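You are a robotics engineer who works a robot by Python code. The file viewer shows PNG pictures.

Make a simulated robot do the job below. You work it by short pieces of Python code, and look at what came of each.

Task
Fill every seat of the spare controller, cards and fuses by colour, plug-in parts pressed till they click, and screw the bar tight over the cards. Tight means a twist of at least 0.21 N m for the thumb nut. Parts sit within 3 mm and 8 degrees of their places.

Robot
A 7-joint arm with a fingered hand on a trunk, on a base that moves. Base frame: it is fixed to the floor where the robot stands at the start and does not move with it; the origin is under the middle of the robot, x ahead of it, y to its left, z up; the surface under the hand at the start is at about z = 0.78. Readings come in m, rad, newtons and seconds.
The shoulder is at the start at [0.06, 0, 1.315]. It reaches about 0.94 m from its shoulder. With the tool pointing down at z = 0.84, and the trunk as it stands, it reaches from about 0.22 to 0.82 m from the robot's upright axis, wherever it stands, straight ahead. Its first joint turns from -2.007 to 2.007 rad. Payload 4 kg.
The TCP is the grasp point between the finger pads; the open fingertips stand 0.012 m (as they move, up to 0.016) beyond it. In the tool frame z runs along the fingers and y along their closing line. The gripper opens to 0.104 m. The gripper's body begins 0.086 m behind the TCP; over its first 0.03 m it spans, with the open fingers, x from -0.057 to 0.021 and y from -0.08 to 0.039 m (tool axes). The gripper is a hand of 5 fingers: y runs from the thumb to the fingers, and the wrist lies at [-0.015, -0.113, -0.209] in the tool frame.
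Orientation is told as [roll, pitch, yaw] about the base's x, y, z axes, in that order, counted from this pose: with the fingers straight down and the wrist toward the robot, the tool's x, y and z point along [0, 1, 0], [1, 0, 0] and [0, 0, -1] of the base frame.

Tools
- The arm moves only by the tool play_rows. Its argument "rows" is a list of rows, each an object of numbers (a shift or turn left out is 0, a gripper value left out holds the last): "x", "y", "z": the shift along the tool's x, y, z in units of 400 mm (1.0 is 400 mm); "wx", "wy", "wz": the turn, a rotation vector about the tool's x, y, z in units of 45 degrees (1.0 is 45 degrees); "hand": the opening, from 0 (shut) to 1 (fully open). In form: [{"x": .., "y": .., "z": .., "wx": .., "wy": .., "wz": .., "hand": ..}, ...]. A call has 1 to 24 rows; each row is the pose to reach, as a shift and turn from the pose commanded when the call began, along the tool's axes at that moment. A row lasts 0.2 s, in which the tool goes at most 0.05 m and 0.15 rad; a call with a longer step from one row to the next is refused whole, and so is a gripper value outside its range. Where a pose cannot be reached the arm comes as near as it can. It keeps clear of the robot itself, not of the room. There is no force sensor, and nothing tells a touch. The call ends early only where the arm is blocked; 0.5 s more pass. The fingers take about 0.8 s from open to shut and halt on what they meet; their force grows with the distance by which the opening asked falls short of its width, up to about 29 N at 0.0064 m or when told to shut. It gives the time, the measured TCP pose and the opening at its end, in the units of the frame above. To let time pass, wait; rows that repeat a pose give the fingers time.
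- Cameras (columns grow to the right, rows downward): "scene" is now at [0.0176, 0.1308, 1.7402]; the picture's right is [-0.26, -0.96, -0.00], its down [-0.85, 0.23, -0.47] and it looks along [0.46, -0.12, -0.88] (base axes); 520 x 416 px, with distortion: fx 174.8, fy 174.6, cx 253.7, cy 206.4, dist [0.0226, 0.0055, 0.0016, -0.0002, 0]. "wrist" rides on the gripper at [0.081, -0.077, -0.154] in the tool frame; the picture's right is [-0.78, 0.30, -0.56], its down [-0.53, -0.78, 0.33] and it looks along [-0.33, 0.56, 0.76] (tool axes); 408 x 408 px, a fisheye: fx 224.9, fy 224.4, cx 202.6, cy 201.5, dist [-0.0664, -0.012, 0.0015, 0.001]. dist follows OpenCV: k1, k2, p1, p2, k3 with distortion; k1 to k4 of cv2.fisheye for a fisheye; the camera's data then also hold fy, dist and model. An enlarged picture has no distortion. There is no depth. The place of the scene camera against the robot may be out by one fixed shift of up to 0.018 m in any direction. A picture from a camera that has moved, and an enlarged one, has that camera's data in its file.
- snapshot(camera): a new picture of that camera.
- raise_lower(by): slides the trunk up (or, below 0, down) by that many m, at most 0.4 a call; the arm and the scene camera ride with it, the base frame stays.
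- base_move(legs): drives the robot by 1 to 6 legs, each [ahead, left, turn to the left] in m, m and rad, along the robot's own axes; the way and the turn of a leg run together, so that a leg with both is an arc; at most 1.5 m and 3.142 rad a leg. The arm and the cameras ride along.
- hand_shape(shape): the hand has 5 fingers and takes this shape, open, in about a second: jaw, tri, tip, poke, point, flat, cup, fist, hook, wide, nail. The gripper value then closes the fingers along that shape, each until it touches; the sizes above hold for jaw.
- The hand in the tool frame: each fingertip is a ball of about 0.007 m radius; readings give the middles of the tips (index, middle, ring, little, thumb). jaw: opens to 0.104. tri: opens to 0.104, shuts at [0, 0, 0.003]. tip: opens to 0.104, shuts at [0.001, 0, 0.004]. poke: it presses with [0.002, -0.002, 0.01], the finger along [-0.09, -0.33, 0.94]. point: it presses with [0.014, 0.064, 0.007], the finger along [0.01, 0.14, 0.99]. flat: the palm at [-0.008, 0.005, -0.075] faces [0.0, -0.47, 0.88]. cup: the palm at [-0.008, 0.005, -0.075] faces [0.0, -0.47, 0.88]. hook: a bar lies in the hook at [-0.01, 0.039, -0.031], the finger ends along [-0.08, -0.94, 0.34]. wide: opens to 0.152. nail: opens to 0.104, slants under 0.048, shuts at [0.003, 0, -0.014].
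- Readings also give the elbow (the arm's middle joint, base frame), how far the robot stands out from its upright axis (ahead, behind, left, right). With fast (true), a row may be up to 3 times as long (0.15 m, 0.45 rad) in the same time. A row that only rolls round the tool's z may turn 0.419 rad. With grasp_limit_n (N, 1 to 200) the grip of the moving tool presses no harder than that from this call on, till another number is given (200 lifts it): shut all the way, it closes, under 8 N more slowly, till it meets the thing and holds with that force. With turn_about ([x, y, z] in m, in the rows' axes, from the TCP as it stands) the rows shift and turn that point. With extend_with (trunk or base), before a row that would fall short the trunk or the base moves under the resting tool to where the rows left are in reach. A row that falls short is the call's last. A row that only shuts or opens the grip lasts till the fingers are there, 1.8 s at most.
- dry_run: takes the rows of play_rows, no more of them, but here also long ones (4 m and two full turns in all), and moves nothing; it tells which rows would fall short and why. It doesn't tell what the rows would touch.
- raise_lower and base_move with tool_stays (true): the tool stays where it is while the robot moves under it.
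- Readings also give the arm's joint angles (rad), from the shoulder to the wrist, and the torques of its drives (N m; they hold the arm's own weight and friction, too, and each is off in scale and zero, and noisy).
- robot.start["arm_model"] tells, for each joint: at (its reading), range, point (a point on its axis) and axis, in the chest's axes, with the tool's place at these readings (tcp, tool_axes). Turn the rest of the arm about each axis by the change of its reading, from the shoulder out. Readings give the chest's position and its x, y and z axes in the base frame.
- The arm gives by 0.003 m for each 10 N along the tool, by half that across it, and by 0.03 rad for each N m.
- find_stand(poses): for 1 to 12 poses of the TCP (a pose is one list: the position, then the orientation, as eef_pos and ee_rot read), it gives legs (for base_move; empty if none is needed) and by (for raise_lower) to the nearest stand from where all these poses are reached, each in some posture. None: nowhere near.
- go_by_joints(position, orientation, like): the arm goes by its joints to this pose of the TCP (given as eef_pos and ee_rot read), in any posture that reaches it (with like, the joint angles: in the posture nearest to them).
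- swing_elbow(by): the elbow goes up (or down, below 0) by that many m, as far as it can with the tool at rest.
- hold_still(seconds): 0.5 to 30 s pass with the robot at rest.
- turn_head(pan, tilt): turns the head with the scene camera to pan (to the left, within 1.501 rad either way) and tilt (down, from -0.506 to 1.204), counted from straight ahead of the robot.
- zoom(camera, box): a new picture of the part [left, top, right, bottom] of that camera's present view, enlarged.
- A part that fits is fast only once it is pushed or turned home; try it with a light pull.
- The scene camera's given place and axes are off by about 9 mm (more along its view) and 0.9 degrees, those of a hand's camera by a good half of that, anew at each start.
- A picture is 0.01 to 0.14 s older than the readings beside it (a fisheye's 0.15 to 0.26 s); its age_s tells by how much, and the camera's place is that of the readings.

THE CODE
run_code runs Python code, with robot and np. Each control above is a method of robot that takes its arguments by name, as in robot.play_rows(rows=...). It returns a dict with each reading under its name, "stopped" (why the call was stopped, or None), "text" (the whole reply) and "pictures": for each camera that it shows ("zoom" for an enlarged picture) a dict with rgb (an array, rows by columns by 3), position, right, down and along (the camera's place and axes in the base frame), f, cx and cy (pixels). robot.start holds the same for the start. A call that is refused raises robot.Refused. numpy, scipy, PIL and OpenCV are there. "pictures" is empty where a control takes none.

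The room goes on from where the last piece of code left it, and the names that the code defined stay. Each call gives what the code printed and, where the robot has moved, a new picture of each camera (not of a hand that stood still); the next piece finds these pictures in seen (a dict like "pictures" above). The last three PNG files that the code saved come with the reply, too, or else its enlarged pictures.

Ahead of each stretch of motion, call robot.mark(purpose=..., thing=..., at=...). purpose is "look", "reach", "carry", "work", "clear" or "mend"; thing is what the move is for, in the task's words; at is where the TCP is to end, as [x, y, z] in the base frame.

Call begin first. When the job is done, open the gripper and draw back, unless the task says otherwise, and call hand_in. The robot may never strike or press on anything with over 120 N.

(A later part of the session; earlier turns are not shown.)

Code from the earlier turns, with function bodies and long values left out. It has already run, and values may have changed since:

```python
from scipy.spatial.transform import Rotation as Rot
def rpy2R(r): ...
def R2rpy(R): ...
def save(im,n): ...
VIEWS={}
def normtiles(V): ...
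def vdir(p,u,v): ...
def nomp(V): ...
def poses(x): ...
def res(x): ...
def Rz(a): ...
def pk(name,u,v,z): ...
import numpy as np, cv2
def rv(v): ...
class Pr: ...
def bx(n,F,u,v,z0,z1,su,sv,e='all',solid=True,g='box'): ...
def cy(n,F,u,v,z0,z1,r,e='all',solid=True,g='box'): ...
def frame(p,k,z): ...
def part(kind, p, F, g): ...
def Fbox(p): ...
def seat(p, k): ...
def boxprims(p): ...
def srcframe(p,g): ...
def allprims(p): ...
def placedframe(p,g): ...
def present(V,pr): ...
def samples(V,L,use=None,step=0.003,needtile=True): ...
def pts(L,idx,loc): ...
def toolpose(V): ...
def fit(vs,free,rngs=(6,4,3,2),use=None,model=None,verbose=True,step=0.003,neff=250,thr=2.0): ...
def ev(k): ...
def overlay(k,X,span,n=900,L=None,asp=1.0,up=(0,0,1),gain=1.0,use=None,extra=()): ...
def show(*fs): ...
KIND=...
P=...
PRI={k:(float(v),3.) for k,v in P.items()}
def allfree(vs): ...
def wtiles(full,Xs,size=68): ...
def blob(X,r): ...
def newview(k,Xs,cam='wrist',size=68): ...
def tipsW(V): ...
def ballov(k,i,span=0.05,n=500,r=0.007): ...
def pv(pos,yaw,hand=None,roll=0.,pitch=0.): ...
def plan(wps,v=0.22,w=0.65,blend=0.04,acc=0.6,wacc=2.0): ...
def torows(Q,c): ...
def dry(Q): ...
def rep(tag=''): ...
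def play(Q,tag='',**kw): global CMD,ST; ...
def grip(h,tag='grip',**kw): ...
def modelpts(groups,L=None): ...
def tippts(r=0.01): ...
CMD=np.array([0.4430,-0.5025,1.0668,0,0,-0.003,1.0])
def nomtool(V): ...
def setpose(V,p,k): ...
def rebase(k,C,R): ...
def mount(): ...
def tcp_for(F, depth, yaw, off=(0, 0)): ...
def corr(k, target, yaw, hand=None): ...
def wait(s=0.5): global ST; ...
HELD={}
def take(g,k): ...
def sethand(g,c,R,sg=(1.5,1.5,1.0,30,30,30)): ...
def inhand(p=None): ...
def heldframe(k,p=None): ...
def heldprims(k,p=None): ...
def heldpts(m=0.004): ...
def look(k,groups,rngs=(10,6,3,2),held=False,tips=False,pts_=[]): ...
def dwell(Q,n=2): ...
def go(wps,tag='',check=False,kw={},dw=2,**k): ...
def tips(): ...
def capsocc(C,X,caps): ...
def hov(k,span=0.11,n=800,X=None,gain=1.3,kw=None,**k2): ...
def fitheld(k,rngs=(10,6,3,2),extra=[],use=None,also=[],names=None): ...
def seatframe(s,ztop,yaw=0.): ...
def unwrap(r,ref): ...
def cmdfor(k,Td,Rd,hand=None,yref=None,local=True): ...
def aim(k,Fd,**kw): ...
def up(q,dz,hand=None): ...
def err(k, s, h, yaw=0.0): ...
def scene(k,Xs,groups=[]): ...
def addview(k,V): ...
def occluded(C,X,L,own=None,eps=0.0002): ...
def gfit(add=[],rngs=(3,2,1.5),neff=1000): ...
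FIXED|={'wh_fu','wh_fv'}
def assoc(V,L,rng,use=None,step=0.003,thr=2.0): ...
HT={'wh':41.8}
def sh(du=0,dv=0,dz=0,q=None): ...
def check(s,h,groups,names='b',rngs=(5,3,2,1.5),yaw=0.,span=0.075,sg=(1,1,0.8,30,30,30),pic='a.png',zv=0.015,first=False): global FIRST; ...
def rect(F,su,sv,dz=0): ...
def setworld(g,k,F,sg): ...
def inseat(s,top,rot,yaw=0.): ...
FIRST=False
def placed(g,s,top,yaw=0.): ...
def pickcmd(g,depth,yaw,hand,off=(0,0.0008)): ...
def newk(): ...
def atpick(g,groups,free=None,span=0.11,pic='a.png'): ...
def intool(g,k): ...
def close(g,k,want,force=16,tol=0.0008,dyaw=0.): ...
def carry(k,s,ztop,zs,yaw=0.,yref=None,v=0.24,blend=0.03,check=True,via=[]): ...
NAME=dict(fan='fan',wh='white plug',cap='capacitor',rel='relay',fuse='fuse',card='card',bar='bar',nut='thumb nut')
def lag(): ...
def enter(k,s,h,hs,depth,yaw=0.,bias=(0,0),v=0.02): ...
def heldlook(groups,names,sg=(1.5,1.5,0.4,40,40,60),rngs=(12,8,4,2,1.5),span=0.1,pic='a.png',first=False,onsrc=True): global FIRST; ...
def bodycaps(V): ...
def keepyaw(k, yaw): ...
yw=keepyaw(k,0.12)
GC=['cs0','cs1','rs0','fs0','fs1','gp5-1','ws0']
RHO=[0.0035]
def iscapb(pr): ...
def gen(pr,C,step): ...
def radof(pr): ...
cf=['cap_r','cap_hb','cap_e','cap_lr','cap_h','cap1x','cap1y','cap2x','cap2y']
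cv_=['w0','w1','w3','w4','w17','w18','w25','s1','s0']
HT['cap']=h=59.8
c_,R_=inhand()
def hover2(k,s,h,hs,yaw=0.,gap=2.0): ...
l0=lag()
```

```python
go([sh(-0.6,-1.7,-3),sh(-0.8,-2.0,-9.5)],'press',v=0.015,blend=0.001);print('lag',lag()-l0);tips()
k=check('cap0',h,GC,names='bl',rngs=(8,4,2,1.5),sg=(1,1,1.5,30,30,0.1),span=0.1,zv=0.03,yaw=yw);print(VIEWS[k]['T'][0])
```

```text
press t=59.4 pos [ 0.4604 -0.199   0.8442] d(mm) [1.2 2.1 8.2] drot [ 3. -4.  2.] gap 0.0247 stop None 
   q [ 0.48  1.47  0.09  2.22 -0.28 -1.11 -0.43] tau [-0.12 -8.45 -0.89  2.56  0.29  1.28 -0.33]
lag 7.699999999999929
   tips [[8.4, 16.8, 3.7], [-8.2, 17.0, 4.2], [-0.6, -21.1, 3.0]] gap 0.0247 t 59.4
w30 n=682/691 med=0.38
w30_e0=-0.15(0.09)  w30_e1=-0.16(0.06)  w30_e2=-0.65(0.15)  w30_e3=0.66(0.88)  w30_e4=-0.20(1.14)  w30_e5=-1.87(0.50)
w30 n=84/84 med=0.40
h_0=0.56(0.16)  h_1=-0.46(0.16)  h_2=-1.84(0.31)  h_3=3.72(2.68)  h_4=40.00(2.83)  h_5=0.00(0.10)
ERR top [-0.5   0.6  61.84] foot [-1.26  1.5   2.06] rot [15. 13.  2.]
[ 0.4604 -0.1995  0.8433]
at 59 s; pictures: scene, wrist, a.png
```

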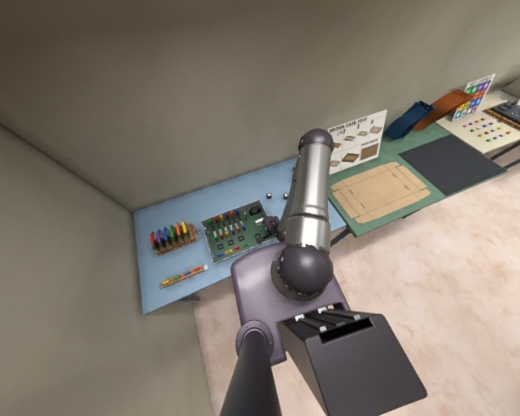

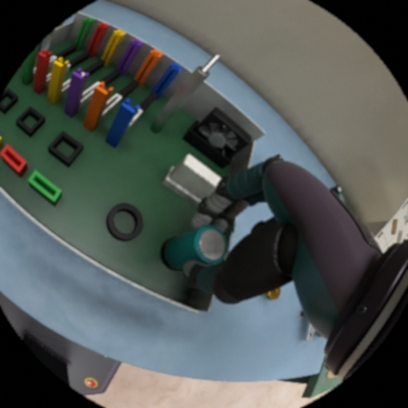

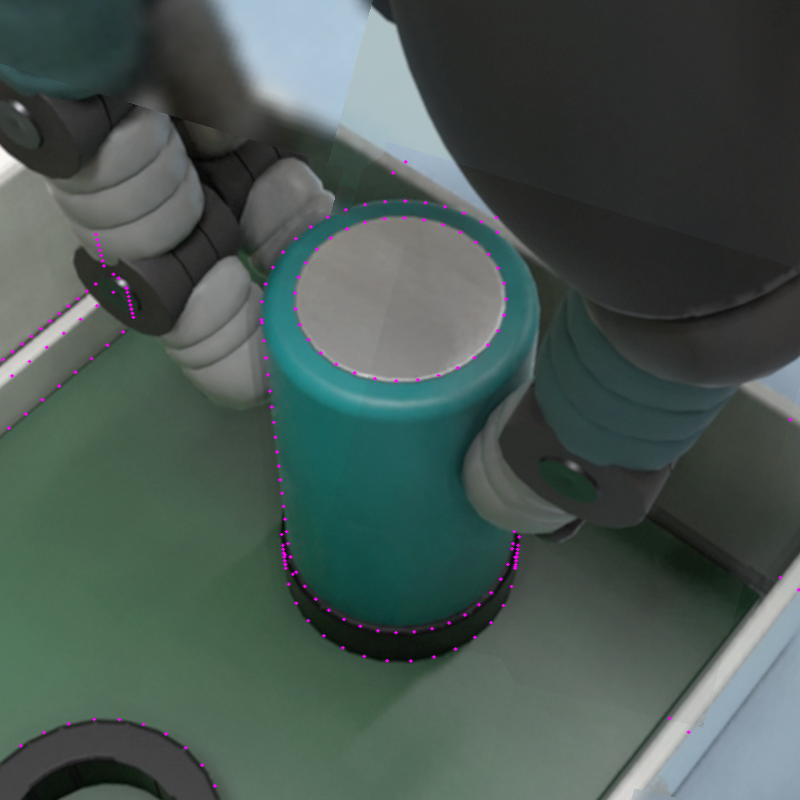

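```python
def seatz(k,s,z0,names,yaw=0.,rngs=(8,4,2,1.5),g=None):
    # height of the part's top if it stands centred and upright in its seat
    global FIRST
    g=g or HELD['g'];P['zz']=z0;PRI['zz']=(z0,3.);V=VIEWS[k];ex=V.get('extra',[]);V['extra']=[];S=[q for q in allprims(P) if q.g!=g+'@']
    for j in ('zu','zv'): P[j]=0.;PRI[j]=(0.,0.25)
    def m(p):
        F=seatframe(s,p['zz'],yaw);return part(KIND[g],p,(F[0]+Fbox(p)[1]@[p['zu']*1e-3,p['zv']*1e-3,0],F[1]),'held')+S
    og=HELD.get('g');HELD['g']=g
    FIRST=True;fit([k],['zz','zu','zv'],rngs=rngs,model=m,use=lambda pr:pr.g=='held' and pr.n[4:] in names,step=0.0015,neff=150);FIRST=False
    V['extra']=ex;HELD['g']=og;show('zz','zu','zv');return P['zz']
FIXED|={'zz','zu','zv'}
z1=seatz('w30','cap0',61,'bl')
def pull(amount=3.5,du=0,dv=0):
    d=lag()-l0;tot=d+amount+1.5
    play(dwell([sh(du/3,dv/3,tot/3),sh(du*2/3,dv*2/3,tot*2/3),sh(du,dv,tot)],2),'pull');print('lag',round(lag()-l0,1))
pull(2.5,0.6,1.5)
k=newk();look(k,GC,held=True,rngs=(8,5,3,2));z2=seatz(k,'cap0',61,'bl');print(VIEWS[k]['T'][0],CMD)
X=seatframe('cap0',12)[0]
save(np.hstack([overlay(j,X,0.05,600,L=[],gain=1.8) for j in ('w30',k)]),'a.png')
```

```text
w30 n=82/82 med=0.42
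zz=61.00(0.24)  zu=-0.06(0.13)  zv=0.14(0.14)
pull t=60.7 pos [ 0.4594 -0.1993  0.8468] d(mm) [-0.2  0.3 -0.9] drot [2. 2. 3.] gap 0.0233 stop None 
   q [ 0.49  1.46  0.1   2.23 -0.28 -1.1  -0.44] tau [  0.18 -14.01   2.69   5.    -0.69  -1.45  -0.14]
lag -1.4
w31 n=662/670 med=0.35
w31_e0=0.44(0.10)  w31_e1=-0.09(0.07)  w31_e2=-0.87(0.15)  w31_e3=-0.39(0.89)  w31_e4=-0.04(1.15)  w31_e5=-0.07(0.53)
w31 n=86/86 med=0.41
zz=60.84(0.24)  zu=-0.03(0.13)  zv=0.09(0.14)
[ 0.4603 -0.1996  0.8455] [ 0.4596 -0.1996  0.8477 -0.0163  0.0107  0.1186  0.    ]
at 61 s; pictures: scene, wrist, a.png
```

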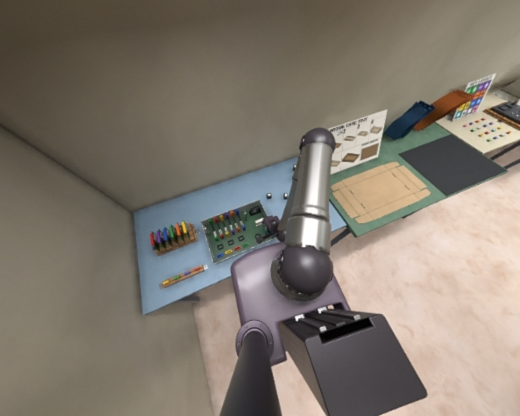

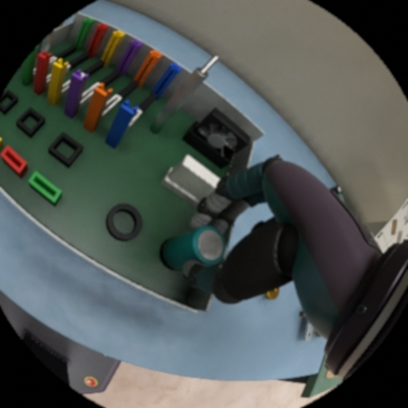

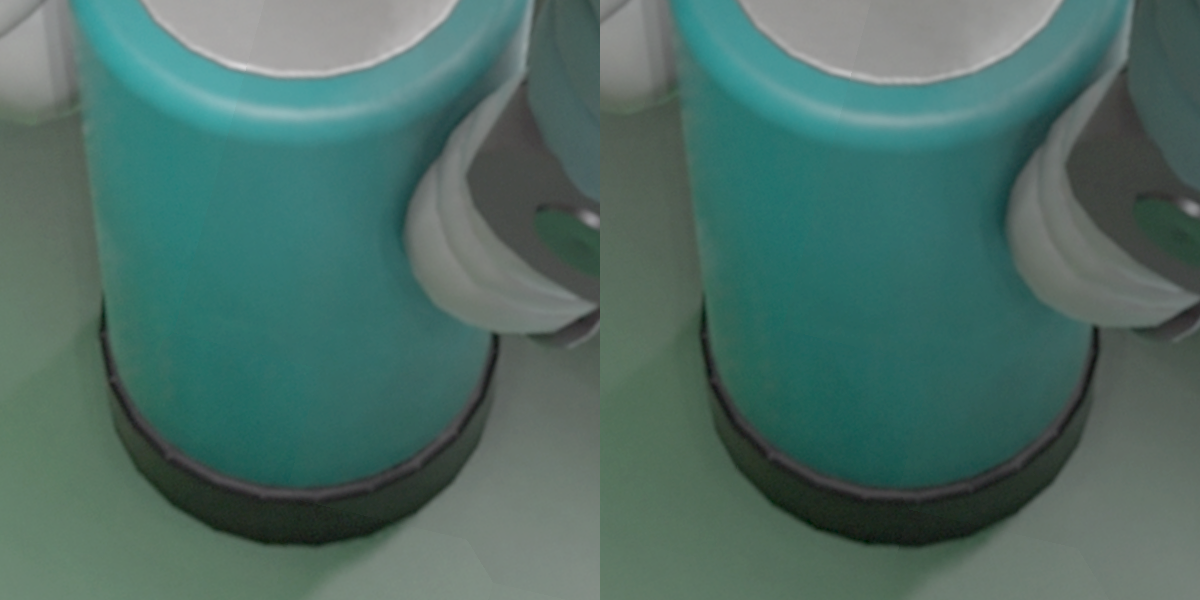

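```python
placed('cap1','cap0',60.9)
def leave(name,openh,relax=1.5):
    robot.mark(purpose='clear',thing=name,at=list(CMD[:3]+[0,0,0.05]))
    q=up(CMD,-relax*1e-3,openh);play([up(q,0,max(openh-0.08,0.01)),q],'open')
def reach(g,depth,yaw,hand,zs,off=(0,0.0005),via=[],blend=0.025,dz=-0.001):
    q=pickcmd(g,depth,yaw,hand,off);q[2]+=dz
    robot.mark(purpose='reach',thing=NAME[KIND[g]],at=list(q[:3]))
    a=CMD.copy();a[2]=zs;b=q.copy();b[2]=zs
    Q=plan([a]+via+[b,q],v=[0.15]+[0.24]*(1+len(via))+[0.1],blend=blend);t=dry(Q)
    if not t.startswith('every row'): print(t);raise RuntimeError('reach')
    play(dwell(Q),'to '+g)
leave('capacitor',0.42)
reach('cap2',0.014,-0.15,0.47,0.895)
k=atpick('cap2',['rel1','rel2','rel3','bar'])
```

```text
open t=62.3 pos [ 0.4597 -0.199   0.8448] d(mm) [ 0.1  0.6 -1.4] drot [2. 2. 1.] gap 0.0439 stop None 
   q [ 0.48  1.46  0.1   2.23 -0.27 -1.1  -0.44] tau [  0.11 -12.59   1.54   3.84  -0.35  -0.74  -0.2 ]
to cap2 t=66.2 pos [ 0.7749 -0.4882  0.83  ] d(mm) [ 0.2  1.5 -0.5] drot [ 0.  3. -3.] gap 0.0482 stop None 
   q [ 0.87  1.64  0.58  0.93 -0.74  0.14 -0.19] tau [  0.04 -20.58   5.39  -5.6   -0.06  -0.81  -0.2 ]
w32 n=191/199 med=0.51
w32_e0=0.17(0.05)  w32_e1=-2.21(0.07)  w32_e2=0.15(0.12)  w32_e3=-0.99(1.23)  w32_e4=0.39(1.19)  w32_e5=0.43(0.57)
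w32 part top in tool [  1.1  -1.  -11.5] yaw err -0.152 true-cmd [ 0.  -0.4  0. ]
at 66 s; pictures: scene, wrist, a.png
```

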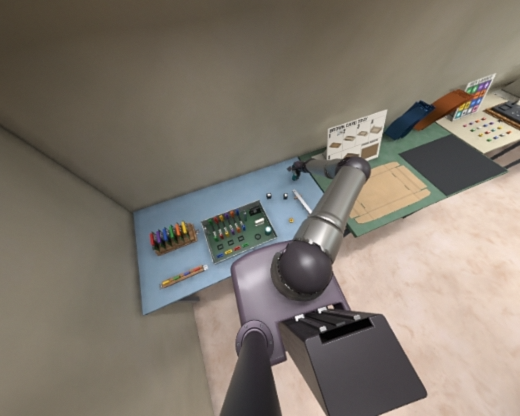

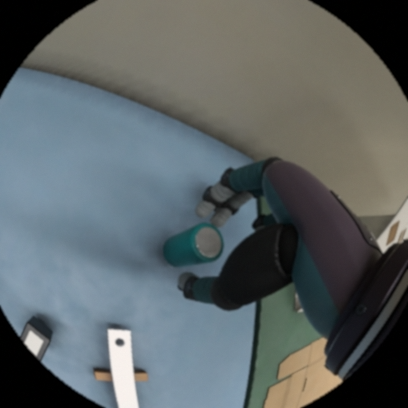

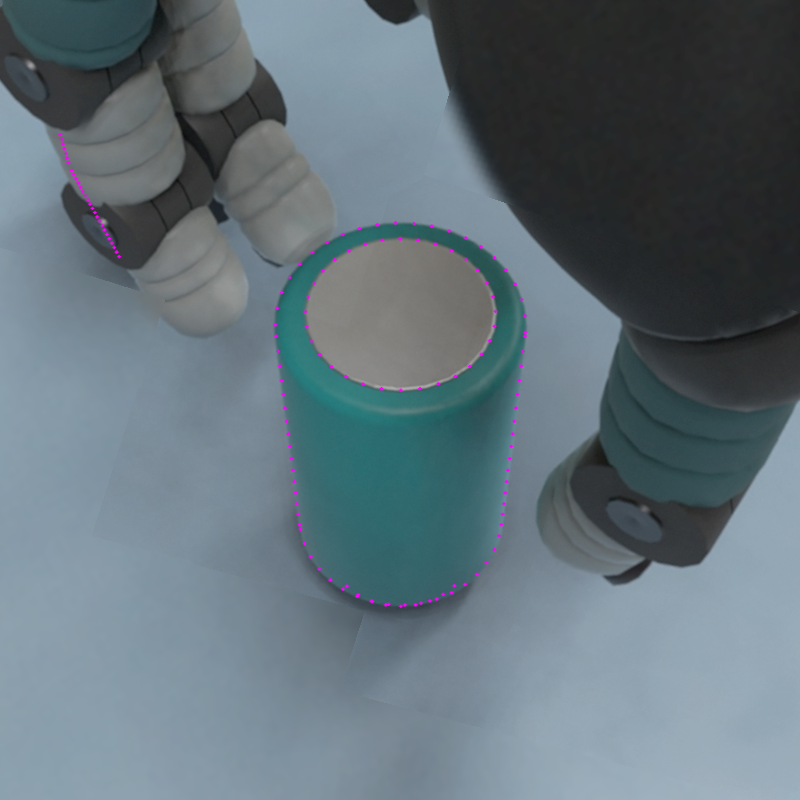

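```python
close('cap2',k,(0,-1.2,-11),tol=0.0015)
k=heldlook(['rel1','rel2','bar'],'bl',sg=(1.5,1.5,0.8,40,40,0.1),pic='b.png')
yw=keepyaw(k,0.12)
carry(k,'cap1',P['cs_h']+h+4,0.93,yaw=yw,blend=0.025)
GC=['cs1','rs0','rs1','fs0','fs1','gp5-1','gp4-1']
k=check('cap1',h,GC,names='bl',rngs=(10,6,3,2,1.5),sg=(1,1,0.7,40,40,0.1),span=0.1,zv=0.03,yaw=yw)
```

```text
shift [0. 0. 0.]
grip t=68.2 pos [ 0.7745 -0.4883  0.8317] d(mm) [-0.2  1.4  1.2] drot [ 0.  3. -3.] gap 0.0252 stop None 
   q [ 0.86  1.64  0.58  0.93 -0.74  0.14 -0.18] tau [  0.15 -20.67   5.73  -5.9   -0.05  -0.84  -0.19]
   tips [[9.3, 20.0, 4.7], [-9.0, 19.8, 3.6], [-0.6, -19.1, 3.2]] gap 0.0252 t 68.2
w33 n=55/55 med=0.60
w33_e0=-0.09(0.11)  w33_e1=-1.72(0.16)  w33_e2=-0.46(0.36)  w33_e3=-0.32(1.45)  w33_e4=-0.21(1.46)  w33_e5=0.19(1.23)
w33 n=89/90 med=0.20
h_0=-0.17(0.15)  h_1=0.53(0.15)  h_2=-0.58(0.28)  h_3=21.18(3.03)  h_4=1.69(2.90)  h_5=-0.00(0.10)
w33 inhand [  0.5  -0.3 -11.3]
dry: every row is in reach
fingertips at the last pose, as now bent (base frame): [[0.47, -0.13, 0.854], [0.472, -0.148, 0.854], [0.446, -0.167, 0.92], [0.447, -0.178, 0.926], [0.432, -0.144, 0.855]]
carry t=73.1 pos [ 0.4509 -0.1397  0.8584] d(mm) [-0.8  2.9  0.8] drot [ 3. -2. -0.] gap 0.0238 stop None 
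   q [ 0.24  1.49  0.14  2.29 -0.11 -1.26 -0.34] tau [  0.46 -12.28   1.31   4.48  -0.42  -0.87  -0.17]
   tips [[9.5, 19.2, 3.6], [-9.0, 19.8, 3.6], [-0.6, -19.1, 3.2]] gap 0.0238 t 73.1
w34 n=661/666 med=0.34
w34_e0=1.02(0.09)  w34_e1=0.56(0.07)  w34_e2=0.40(0.16)  w34_e3=-0.13(0.91)  w34_e4=-0.93(1.14)  w34_e5=0.58(0.52)
w34 n=89/89 med=0.34
h_0=-0.07(0.15)  h_1=-0.02(0.14)  h_2=0.05(0.29)  h_3=-6.54(2.82)  h_4=-4.76(2.84)  h_5=0.00(0.10)
ERR top [ 0.93  2.69 73.65] foot [ 1.5   2.56 13.85] rot [ -2. -10.   1.]
at 73 s; pictures: scene, wrist, b.png, a.png
```

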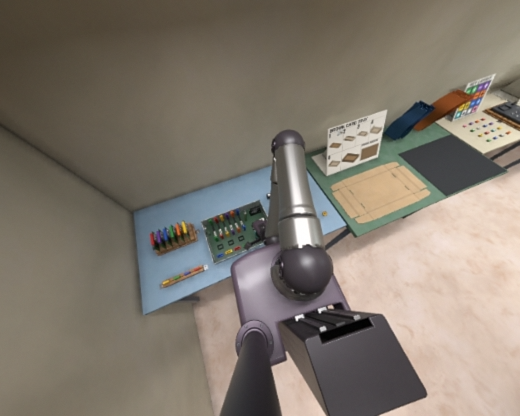

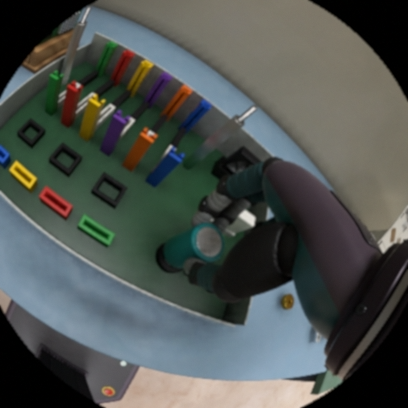

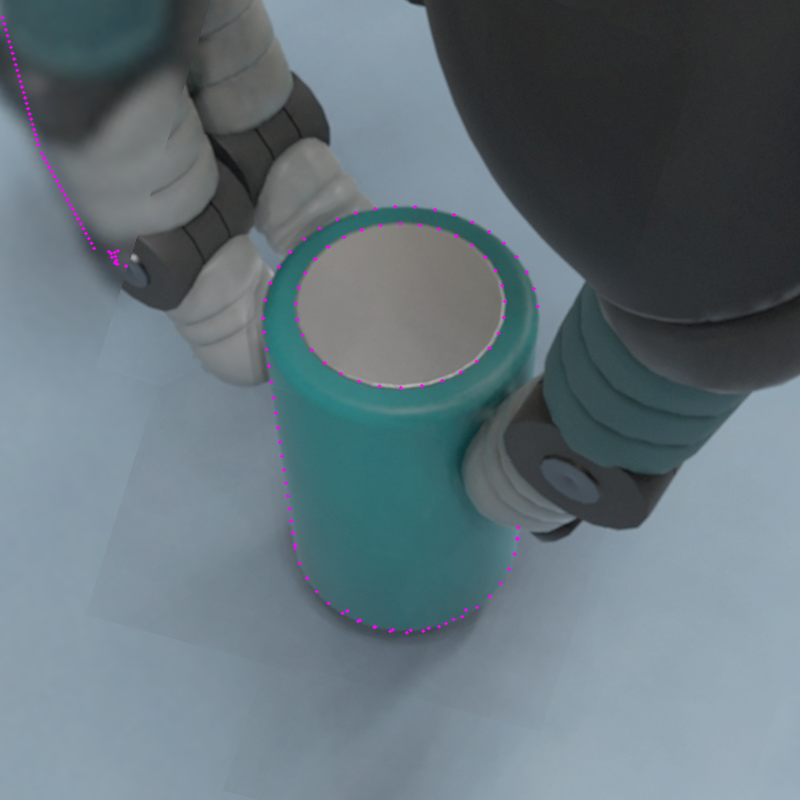

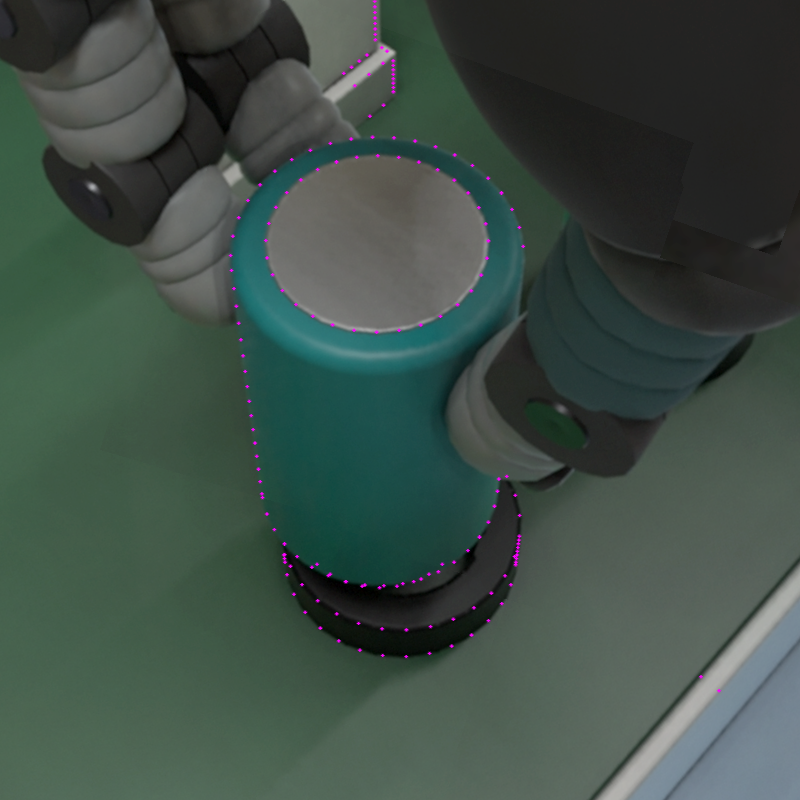

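```python
HT['cap']=h=60.9
hover2(k,'cap1',h,P['cs_h'],yw,gap=1.5)
k=check('cap1',h,GC,names='bl',rngs=(6,3,2,1.5),sg=(1,1,0.5,30,30,0.1),span=0.1,zv=0.03,yaw=yw)
```

```text
align t=73.9 pos [ 0.4508 -0.1435  0.8556] d(mm) [-0.2  1.8  0.4] drot [ 4. -4.  2.] gap 0.0243 stop None 
   q [ 0.25  1.49  0.13  2.28 -0.12 -1.25 -0.33] tau [ -0.14 -12.35   1.67   4.8   -0.26  -0.9   -0.2 ]
w35 n=660/670 med=0.31
w35_e0=0.27(0.08)  w35_e1=-0.17(0.06)  w35_e2=0.19(0.16)  w35_e3=0.21(0.89)  w35_e4=-0.55(1.11)  w35_e5=0.17(0.51)
w35 n=90/90 med=0.31
h_0=0.04(0.14)  h_1=0.06(0.13)  h_2=0.10(0.26)  h_3=-0.40(2.52)  h_4=-0.48(2.53)  h_5=0.00(0.10)
ERR top [ 0.11 -1.72 70.78] foot [ 0.19 -1.75  9.88] rot [-0. -1.  1.]
at 74 s; pictures: scene, wrist, a.png
```

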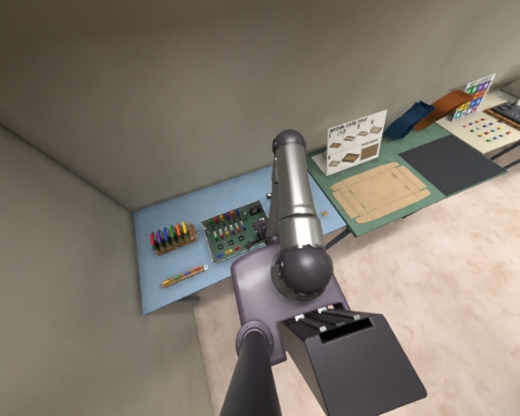

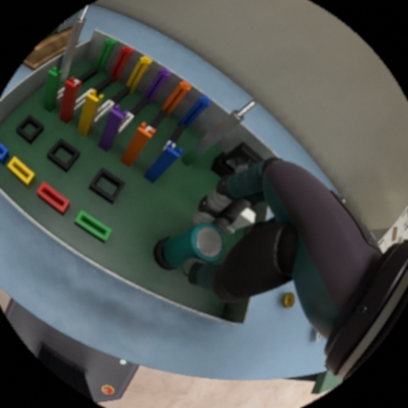

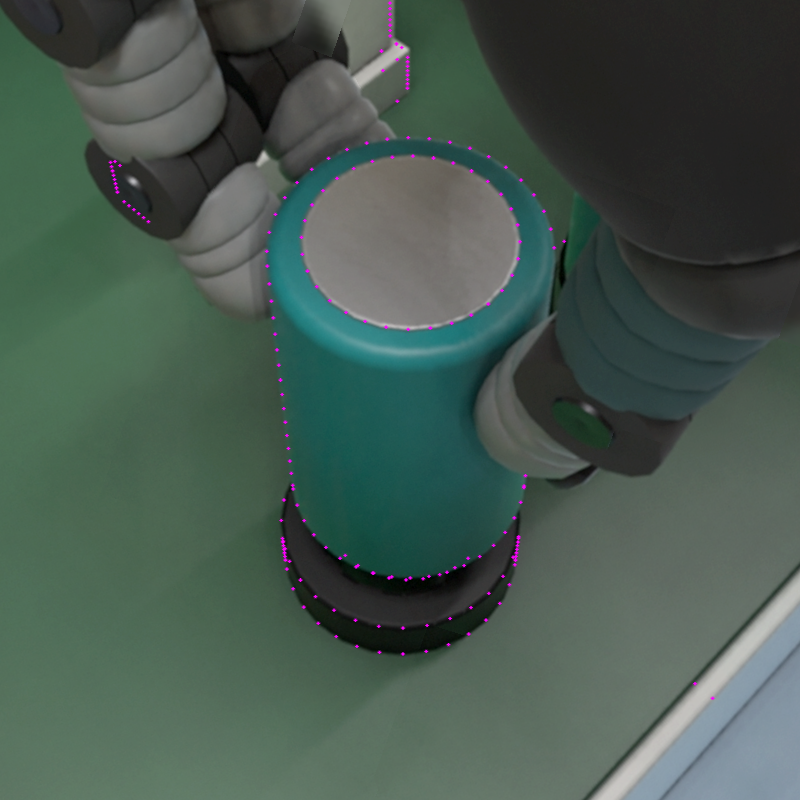

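```python
play(dwell([sh(-0.1,0.8,0),sh(-0.15,1.5,0)],2),'align')
k=check('cap1',h,GC,names='bl',rngs=(6,3,2,1.5),sg=(1,1,0.5,30,30,0.1),span=0.1,zv=0.03,yaw=yw)
for j,V in VIEWS.items():
    if V['cam']=='wrist' and 'cmd' in V: print(j,np.round((V['T'][0]-V['cmd'][:3])*1e3,1),np.round(Rot.from_matrix(V['T'][1]@rpy2R(V['cmd'][3:6]).T).as_rotvec()*1e3),V['st']['chest position'],V['st']['chest axes'][0],V['st']['time'])
```

```text
align t=74.8 pos [ 0.451  -0.1425  0.8561] d(mm) [0.3 1.4 0.9] drot [ 4. -4.  2.] gap 0.0243 stop None 
   q [ 0.25  1.49  0.13  2.28 -0.12 -1.25 -0.33] tau [  0.14 -12.47   1.62   4.54  -0.35  -0.79  -0.2 ]
w36 n=668/675 med=0.34
w36_e0=-0.28(0.08)  w36_e1=0.07(0.06)  w36_e2=-0.84(0.16)  w36_e3=0.64(0.89)  w36_e4=-0.60(1.11)  w36_e5=-0.87(0.52)
w36 n=90/90 med=0.29
h_0=0.14(0.14)  h_1=0.04(0.13)  h_2=0.00(0.26)  h_3=2.01(2.57)  h_4=1.21(2.55)  h_5=0.00(0.10)
ERR top [-0.39 -0.85 70.03] foot [-0.49 -0.82  9.13] rot [1. 2. 0.]
w8 [-0.5  2.4  0.4] [ 5.  4. -0.] [0.1334, -0.1723, 1.3143] [1.0, -0.0029, -0.0014] 13.4
w9 [-0.8  2.2 -0.8] [1. 2. 0.] [0.1321, -0.171, 1.3141] [1.0, -0.003, -0.0015] 16.9
w10 [-0.   0.9  3.3] [-2.  3.  3.] [0.132, -0.1703, 1.3152] [1.0, -0.0028, -0.0009] 18.1
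w11 [1.3 0.7 2.9] [-2.  2.  3.] [0.1321, -0.1705, 1.3151] [1.0, -0.003, -0.001] 19.0
w12 [1.3 1.8 4.3] [-3. -0.  4.] [0.1319, -0.1702, 1.3151] [1.0, -0.0028, -0.0008] 20.1
w13 [ 0.1  0.2 -0.1] [-3.  2.  3.] [0.1331, -0.1708, 1.3149] [1.0, -0.0029, -0.0014] 22.7
w14 [0.9 0.8 4.9] [-2.  1.  3.] [0.133, -0.1706, 1.3156] [1.0, -0.003, -0.0009] 26.5
w15 [0.8 0.2 6.7] [-1. -2.  2.] [0.1325, -0.1707, 1.3157] [1.0, -0.003, -0.0005] 27.4
w16 [ 0.7  0.2 -1. ] [-1.  0.  1.] [0.1329, -0.1717, 1.3158] [1.0, -0.003, -0.0018] 28.8
w17 [ 0.7 -0.6  2.3] [ 3. -1.  2.] [0.134, -0.1713, 1.3166] [1.0, -0.003, -0.0021] 33.9
w18 [ 0.5 -0.5 -0.3] [ 2. -1.  2.] [0.134, -0.1713, 1.3166] [1.0, -0.003, -0.0021] 35.7
w19 [-0.5  2.6  2.6] [4. 2. 0.] [0.1335, -0.1708, 1.3162] [1.0, -0.003, -0.0017] 38.6
w20 [0.4 1.6 2.4] [-0.  2. -2.] [0.1329, -0.1713, 1.3155] [1.0, -0.0029, -0.0017] 39.6
w21 [1.  1.1 0.9] [-0.  1. -2.] [0.133, -0.1714, 1.3155] [1.0, -0.003, -0.0018] 40.9
w22 [1.9 1.  4.7] [-0. -2. -2.] [0.1316, -0.1719, 1.3169] [1.0, -0.0029, -0.0009] 42.0
w23 [ 0.6  0.1 -1. ] [-0.  0. -2.] [0.1334, -0.1717, 1.3162] [1.0, -0.0029, -0.0018] 44.1
w24 [ 0.7 -0.5 -0.1] [-0.  1. -2.] [0.1332, -0.1718, 1.3163] [1.0, -0.003, -0.0017] 45.0
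w25 [1.1 0.9 1.9] [1. 4. 4.] [0.1339, -0.1713, 1.3165] [1.0, -0.0029, -0.0022] 50.0
w26 [0.7 2.7 0.2] [1. 5. 3.] [0.1339, -0.1713, 1.3164] [1.0, -0.003, -0.0022] 52.2
w27 [ 0.8 -1.3  1.6] [-1. -0.  1.] [0.1337, -0.1721, 1.315] [1.0, -0.003, -0.0014] 55.5
w28 [ 0.6 -0.6  0.5] [2. 1. 2.] [0.1337, -0.1721, 1.315] [1.0, -0.003, -0.0013] 56.9
w29 [1.1 0.9 3.1] [2. 0. 3.] [0.132, -0.1718, 1.3154] [1.0, -0.0029, -0.0009] 58.1
w30 [1.1 1.7 7.3] [ 3. -3.  3.] [0.1316, -0.172, 1.3156] [1.0, -0.003, -0.0006] 59.4
w31 [ 0.6 -0.1 -2.1] [3. 0. 3.] [0.1323, -0.1719, 1.3153] [1.0, -0.003, -0.0017] 60.7
w32 [ 0.  -0.4  0. ] [-2.  4. -2.] [0.1338, -0.1721, 1.3155] [1.0, -0.003, -0.0018] 66.2
w33 [0.2 0.  0.8] [-0.  4. -3.] [0.1339, -0.1721, 1.3155] [1.0, -0.003, -0.0018] 68.2
w34 [0.4 3.6 1.1] [ 3. -3.  1.] [0.133, -0.1707, 1.3156] [1.0, -0.003, -0.0014] 73.1
w35 [0.7 1.9 0.8] [ 3. -4.  2.] [0.133, -0.1707, 1.3156] [1.0, -0.003, -0.0014] 73.9
w36 [0.4 1.1 0.1] [ 3. -3.  2.] [0.133, -0.1707, 1.3156] [1.0, -0.003, -0.0014] 74.8
at 75 s; pictures: scene, wrist, a.png
```

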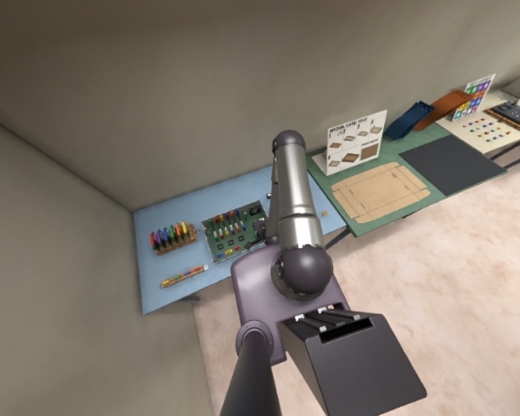

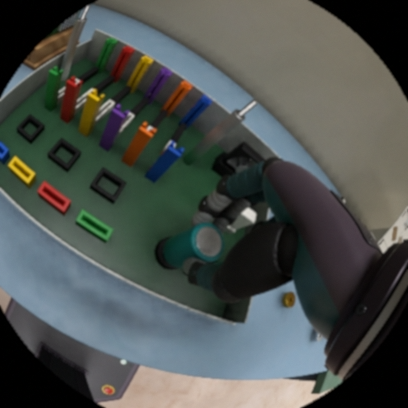

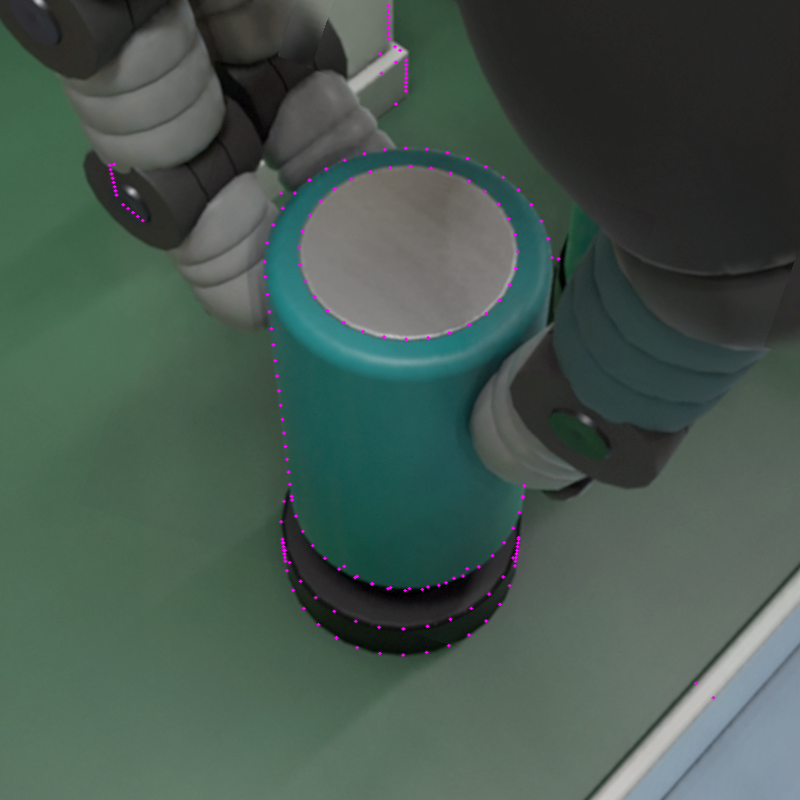

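```python
OSS=np.array([0.0005,0.0004,0.0])
def cmdfor(k,Td,Rd,hand=None,yref=None,local=True,keep=0.5):
    T,Rt=VIEWS[k]['T'];c=VIEWS[k].get('cmd',CMD)
    if local: Rc=rv(Rot.from_matrix(rpy2R(c[3:6])@Rt.T).as_rotvec())@Rd;Tc=Td-(OSS+(T-c[:3]-OSS)*keep)
    else: Rc=Rd;Tc=Td
    return np.r_[Tc,unwrap(R2rpy(Rc),CMD[5] if yref is None else yref),CMD[6] if hand is None else hand]
robot.mark(purpose='work',thing='capacitor',at=list(seatframe('cap1',49)[0]))
l0=lag()-0.5
play(dwell([sh(0.5,1.1,0.3),sh(0.5,1.1,0),sh(0.5,1.1,-1.5),sh(0.4,1.0,-3.5),sh(0.3,0.8,-5.5),sh(0.2,0.5,-7)],2),'press');print('lag',lag()-l0)
k=check('cap1',h,GC,names='bl',rngs=(8,4,2,1.5),sg=(1,1,1.5,30,30,0.1),span=0.1,zv=0.03,yaw=yw,first=True)
```

```text
press t=76.5 pos [ 0.4508 -0.1411  0.8508] d(mm) [-0.   2.2  2.6] drot [ 4. -6.  2.] gap 0.0243 stop None 
   q [ 0.25  1.51  0.13  2.27 -0.12 -1.25 -0.33] tau [  0.27 -11.05   0.54   3.69   0.02  -0.09  -0.28]
lag 2.200000000000035
w37 n=627/635 med=0.31
w37_e0=0.21(0.08)  w37_e1=-0.93(0.06)  w37_e2=-0.24(0.15)  w37_e3=-0.74(0.91)  w37_e4=-0.69(1.12)  w37_e5=0.22(0.51)
w37 n=89/89 med=0.39
h_0=0.08(0.16)  h_1=0.08(0.16)  h_2=-0.52(0.32)  h_3=-6.55(2.68)  h_4=9.77(2.66)  h_5=0.00(0.10)
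ERR top [-0.67 -0.36 66.32] foot [-0.16  0.35  5.43] rot [12. -8.  1.]
at 77 s; pictures: scene, wrist, a.png
```

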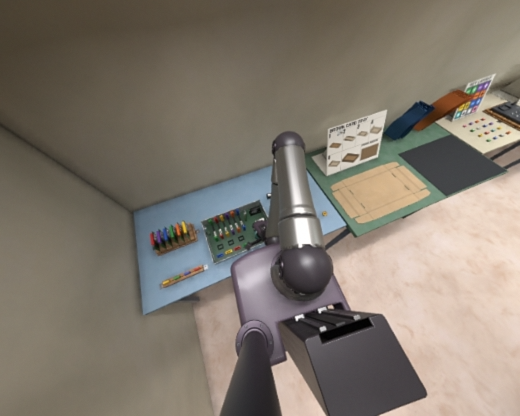

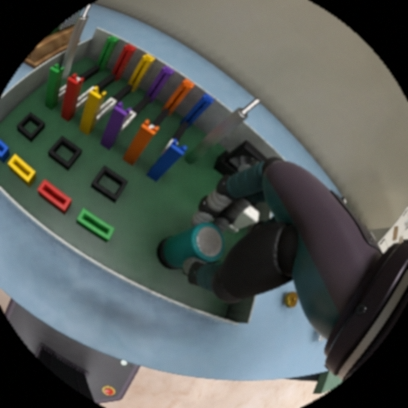

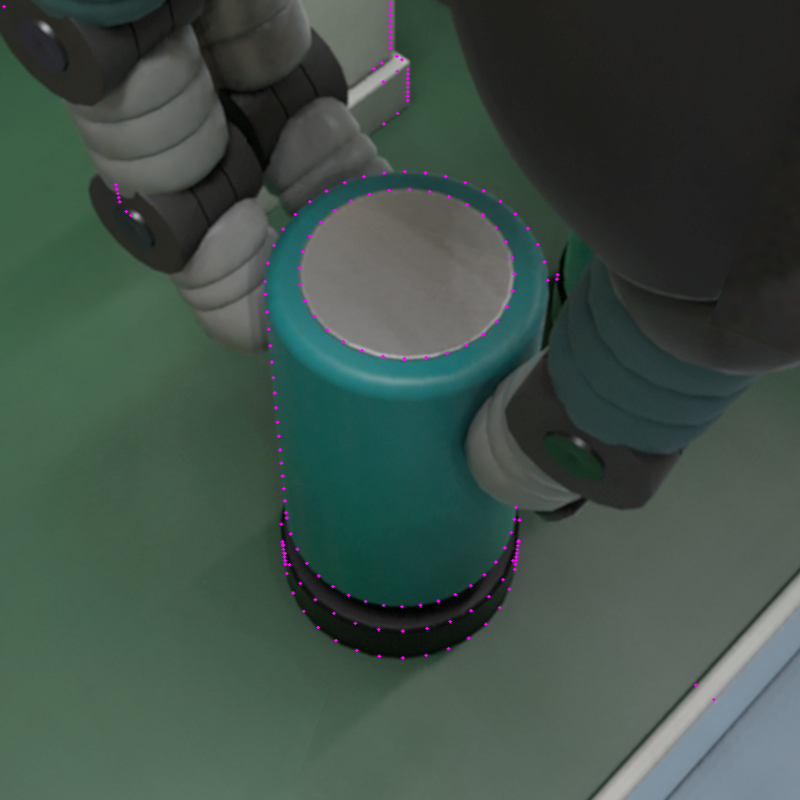

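```python
go([sh(0.2,-0.3,-11)],'press',v=0.015,dw=1);print('lag',lag()-l0);tips()
pull(2.5,0,0.5)
k=newk();look(k,GC,held=True,rngs=(8,5,3,2));z2=seatz(k,'cap1',61,'bl');print(VIEWS[k]['T'][0],CMD)
save(overlay(k,seatframe('cap1',25)[0],0.09,700,L=[],gain=1.6),'a.png')
```

```text
press t=77.8 pos [ 0.4511 -0.1408  0.8453] d(mm) [0.1 2.8 8.1] drot [ 5. -6.  2.] gap 0.025 stop None 
   q [ 0.24  1.53  0.13  2.25 -0.12 -1.25 -0.33] tau [ 0.7  -9.5  -1.92  0.81  0.57  0.78 -0.35]
lag 7.700000000000095
   tips [[9.5, 19.2, 3.6], [-8.7, 19.0, 2.7], [-0.6, -19.1, 3.2]] gap 0.025 t 77.8
pull t=78.9 pos [ 0.45   -0.143   0.8481] d(mm) [-1.   0.1 -0.8] drot [3. 3. 2.] gap 0.0247 stop None 
   q [ 0.24  1.51  0.13  2.26 -0.12 -1.25 -0.33] tau [  0.08 -14.71   2.24   5.73  -0.46  -1.52  -0.18]
lag -1.2
w38 n=639/646 med=0.30
w38_e0=1.03(0.08)  w38_e1=-0.05(0.06)  w38_e2=-0.91(0.15)  w38_e3=-0.71(0.88)  w38_e4=-1.24(1.12)  w38_e5=-0.97(0.51)
w38 n=89/90 med=1.14
zz=62.38(0.25)  zu=-0.23(0.14)  zv=-0.13(0.15)
[ 0.4517 -0.1426  0.8471] [ 0.451  -0.1431  0.8489 -0.0005 -0.0075  0.1189  0.    ]
at 79 s; pictures: scene, wrist, a.png
```

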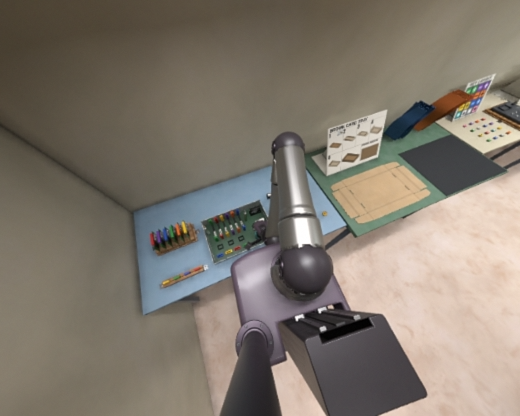

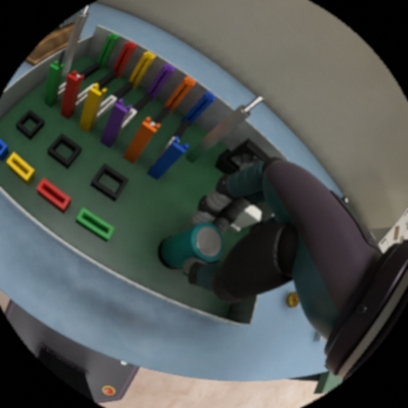

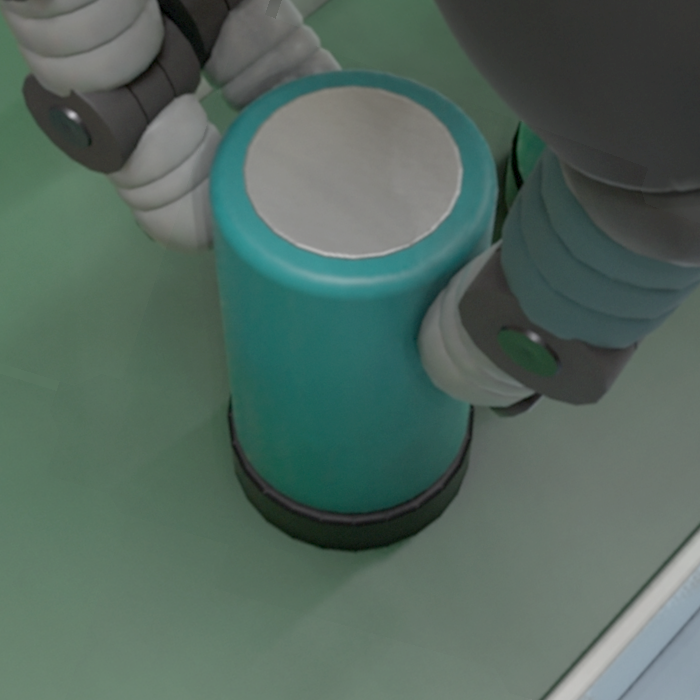

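```python
setworld('cap2',k,inseat('cap1',[0,0,62.4],[0,0,0],yw),(1,1,1,30,30,0.1));FIRST=True;fitheld(k,rngs=(4,3,2,1.5),names='bl');FIRST=False;e=err(k,'cap1',h,yw);print(inhand()[0])
go([sh(-e[0][0]*0.7,-e[0][1]*0.7-0.5,-14.5)],'press',v=0.02,dw=3);print('lag',lag()-l0);tips()
k=newk();look(k,GC,held=True,rngs=(8,5,3,2));z2=seatz(k,'cap1',61,'bl');print(VIEWS[k]['T'][0],CMD)
save(overlay(k,seatframe('cap1',25)[0],0.09,700,L=[],gain=1.6),'a.png')
```

```text
w38 n=88/90 med=0.33
h_0=-0.48(0.16)  h_1=0.15(0.16)  h_2=0.73(0.31)  h_3=8.20(3.01)  h_4=18.82(2.94)  h_5=0.00(0.10)
ERR top [ 0.28 -0.77 61.7 ] foot [-0.22  0.38  0.81] rot [19.  8.  0.]
[ 0.0007 -0.0003 -0.0109]
press t=80.3 pos [ 0.4495 -0.1411  0.8435] d(mm) [-1.3  2.   9.1] drot [ 4. -5. -1.] gap 0.0264 stop None 
   q [ 0.24  1.53  0.13  2.25 -0.12 -1.25 -0.32] tau [ 0.58 -7.56 -1.96  0.68  0.55  1.22 -0.36]
lag 8.699999999999985
   tips [[9.1, 19.1, 3.0], [-8.7, 19.9, 3.5], [-0.6, -19.1, 3.2]] gap 0.0264 t 80.3
w39 n=640/650 med=0.32
w39_e0=1.06(0.08)  w39_e1=-0.31(0.05)  w39_e2=-0.36(0.15)  w39_e3=1.04(0.86)  w39_e4=-0.68(1.11)  w39_e5=-0.68(0.51)
w39 n=89/90 med=0.40
zz=61.15(0.23)  zu=-0.16(0.13)  zv=0.03(0.13)
[ 0.451  -0.1418  0.8429] [ 0.4508 -0.1431  0.8344 -0.0005 -0.0075  0.1189  0.    ]
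at 80 s; pictures: scene, wrist, a.png
```

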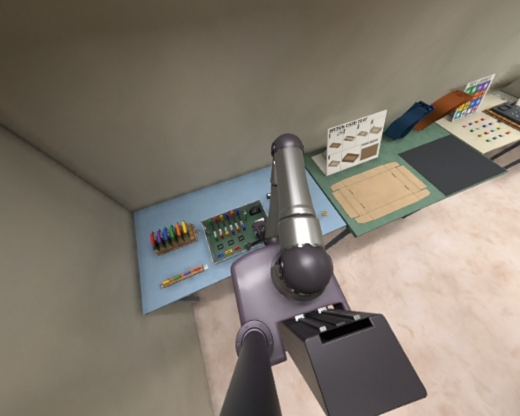

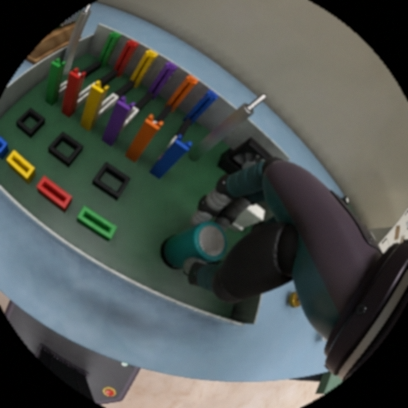

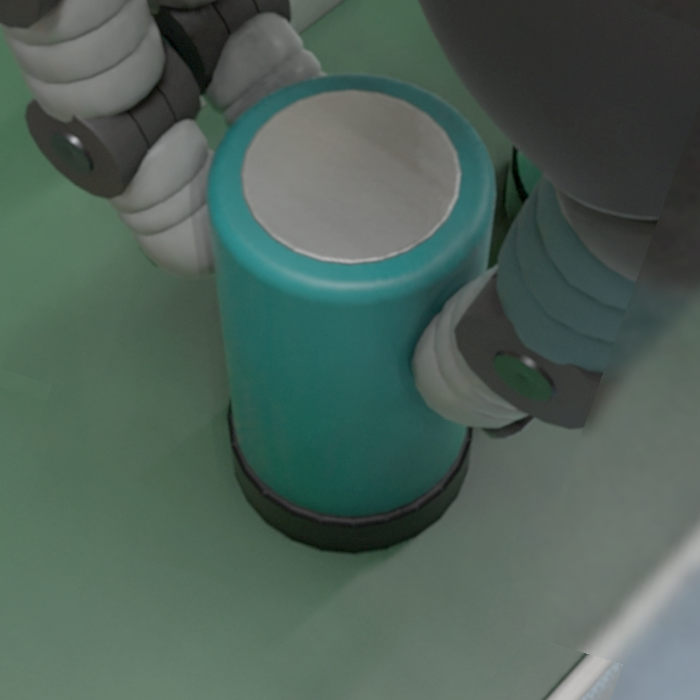

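```python
pull(3,0,0)
k=newk();look(k,GC,held=True,rngs=(8,5,3,2));z2=seatz(k,'cap1',61,'bl');print(VIEWS[k]['T'][0],CMD)
```

```text
pull t=81.4 pos [ 0.4512 -0.1414  0.8456] d(mm) [ 0.4  1.7 -2. ] drot [ 3.  2. -1.] gap 0.0249 stop None 
   q [ 0.25  1.52  0.14  2.26 -0.12 -1.25 -0.34] tau [  0.22 -13.78   2.21   6.06  -0.66  -1.51  -0.14]
lag -2.4
w40 n=628/636 med=0.28
w40_e0=-0.30(0.08)  w40_e1=-0.84(0.06)  w40_e2=-0.53(0.15)  w40_e3=-0.21(0.86)  w40_e4=-0.68(1.10)  w40_e5=-0.48(0.51)
w40 n=90/91 med=1.04
zz=61.83(0.24)  zu=-0.22(0.13)  zv=-0.19(0.14)
[ 0.4509 -0.1423  0.8453] [ 0.4508 -0.1431  0.8476 -0.0005 -0.0075  0.1189  0.    ]
at 81 s; pictures: scene, wrist, 633_zoom.png, 634_zoom.png, 635_zoom.png
```

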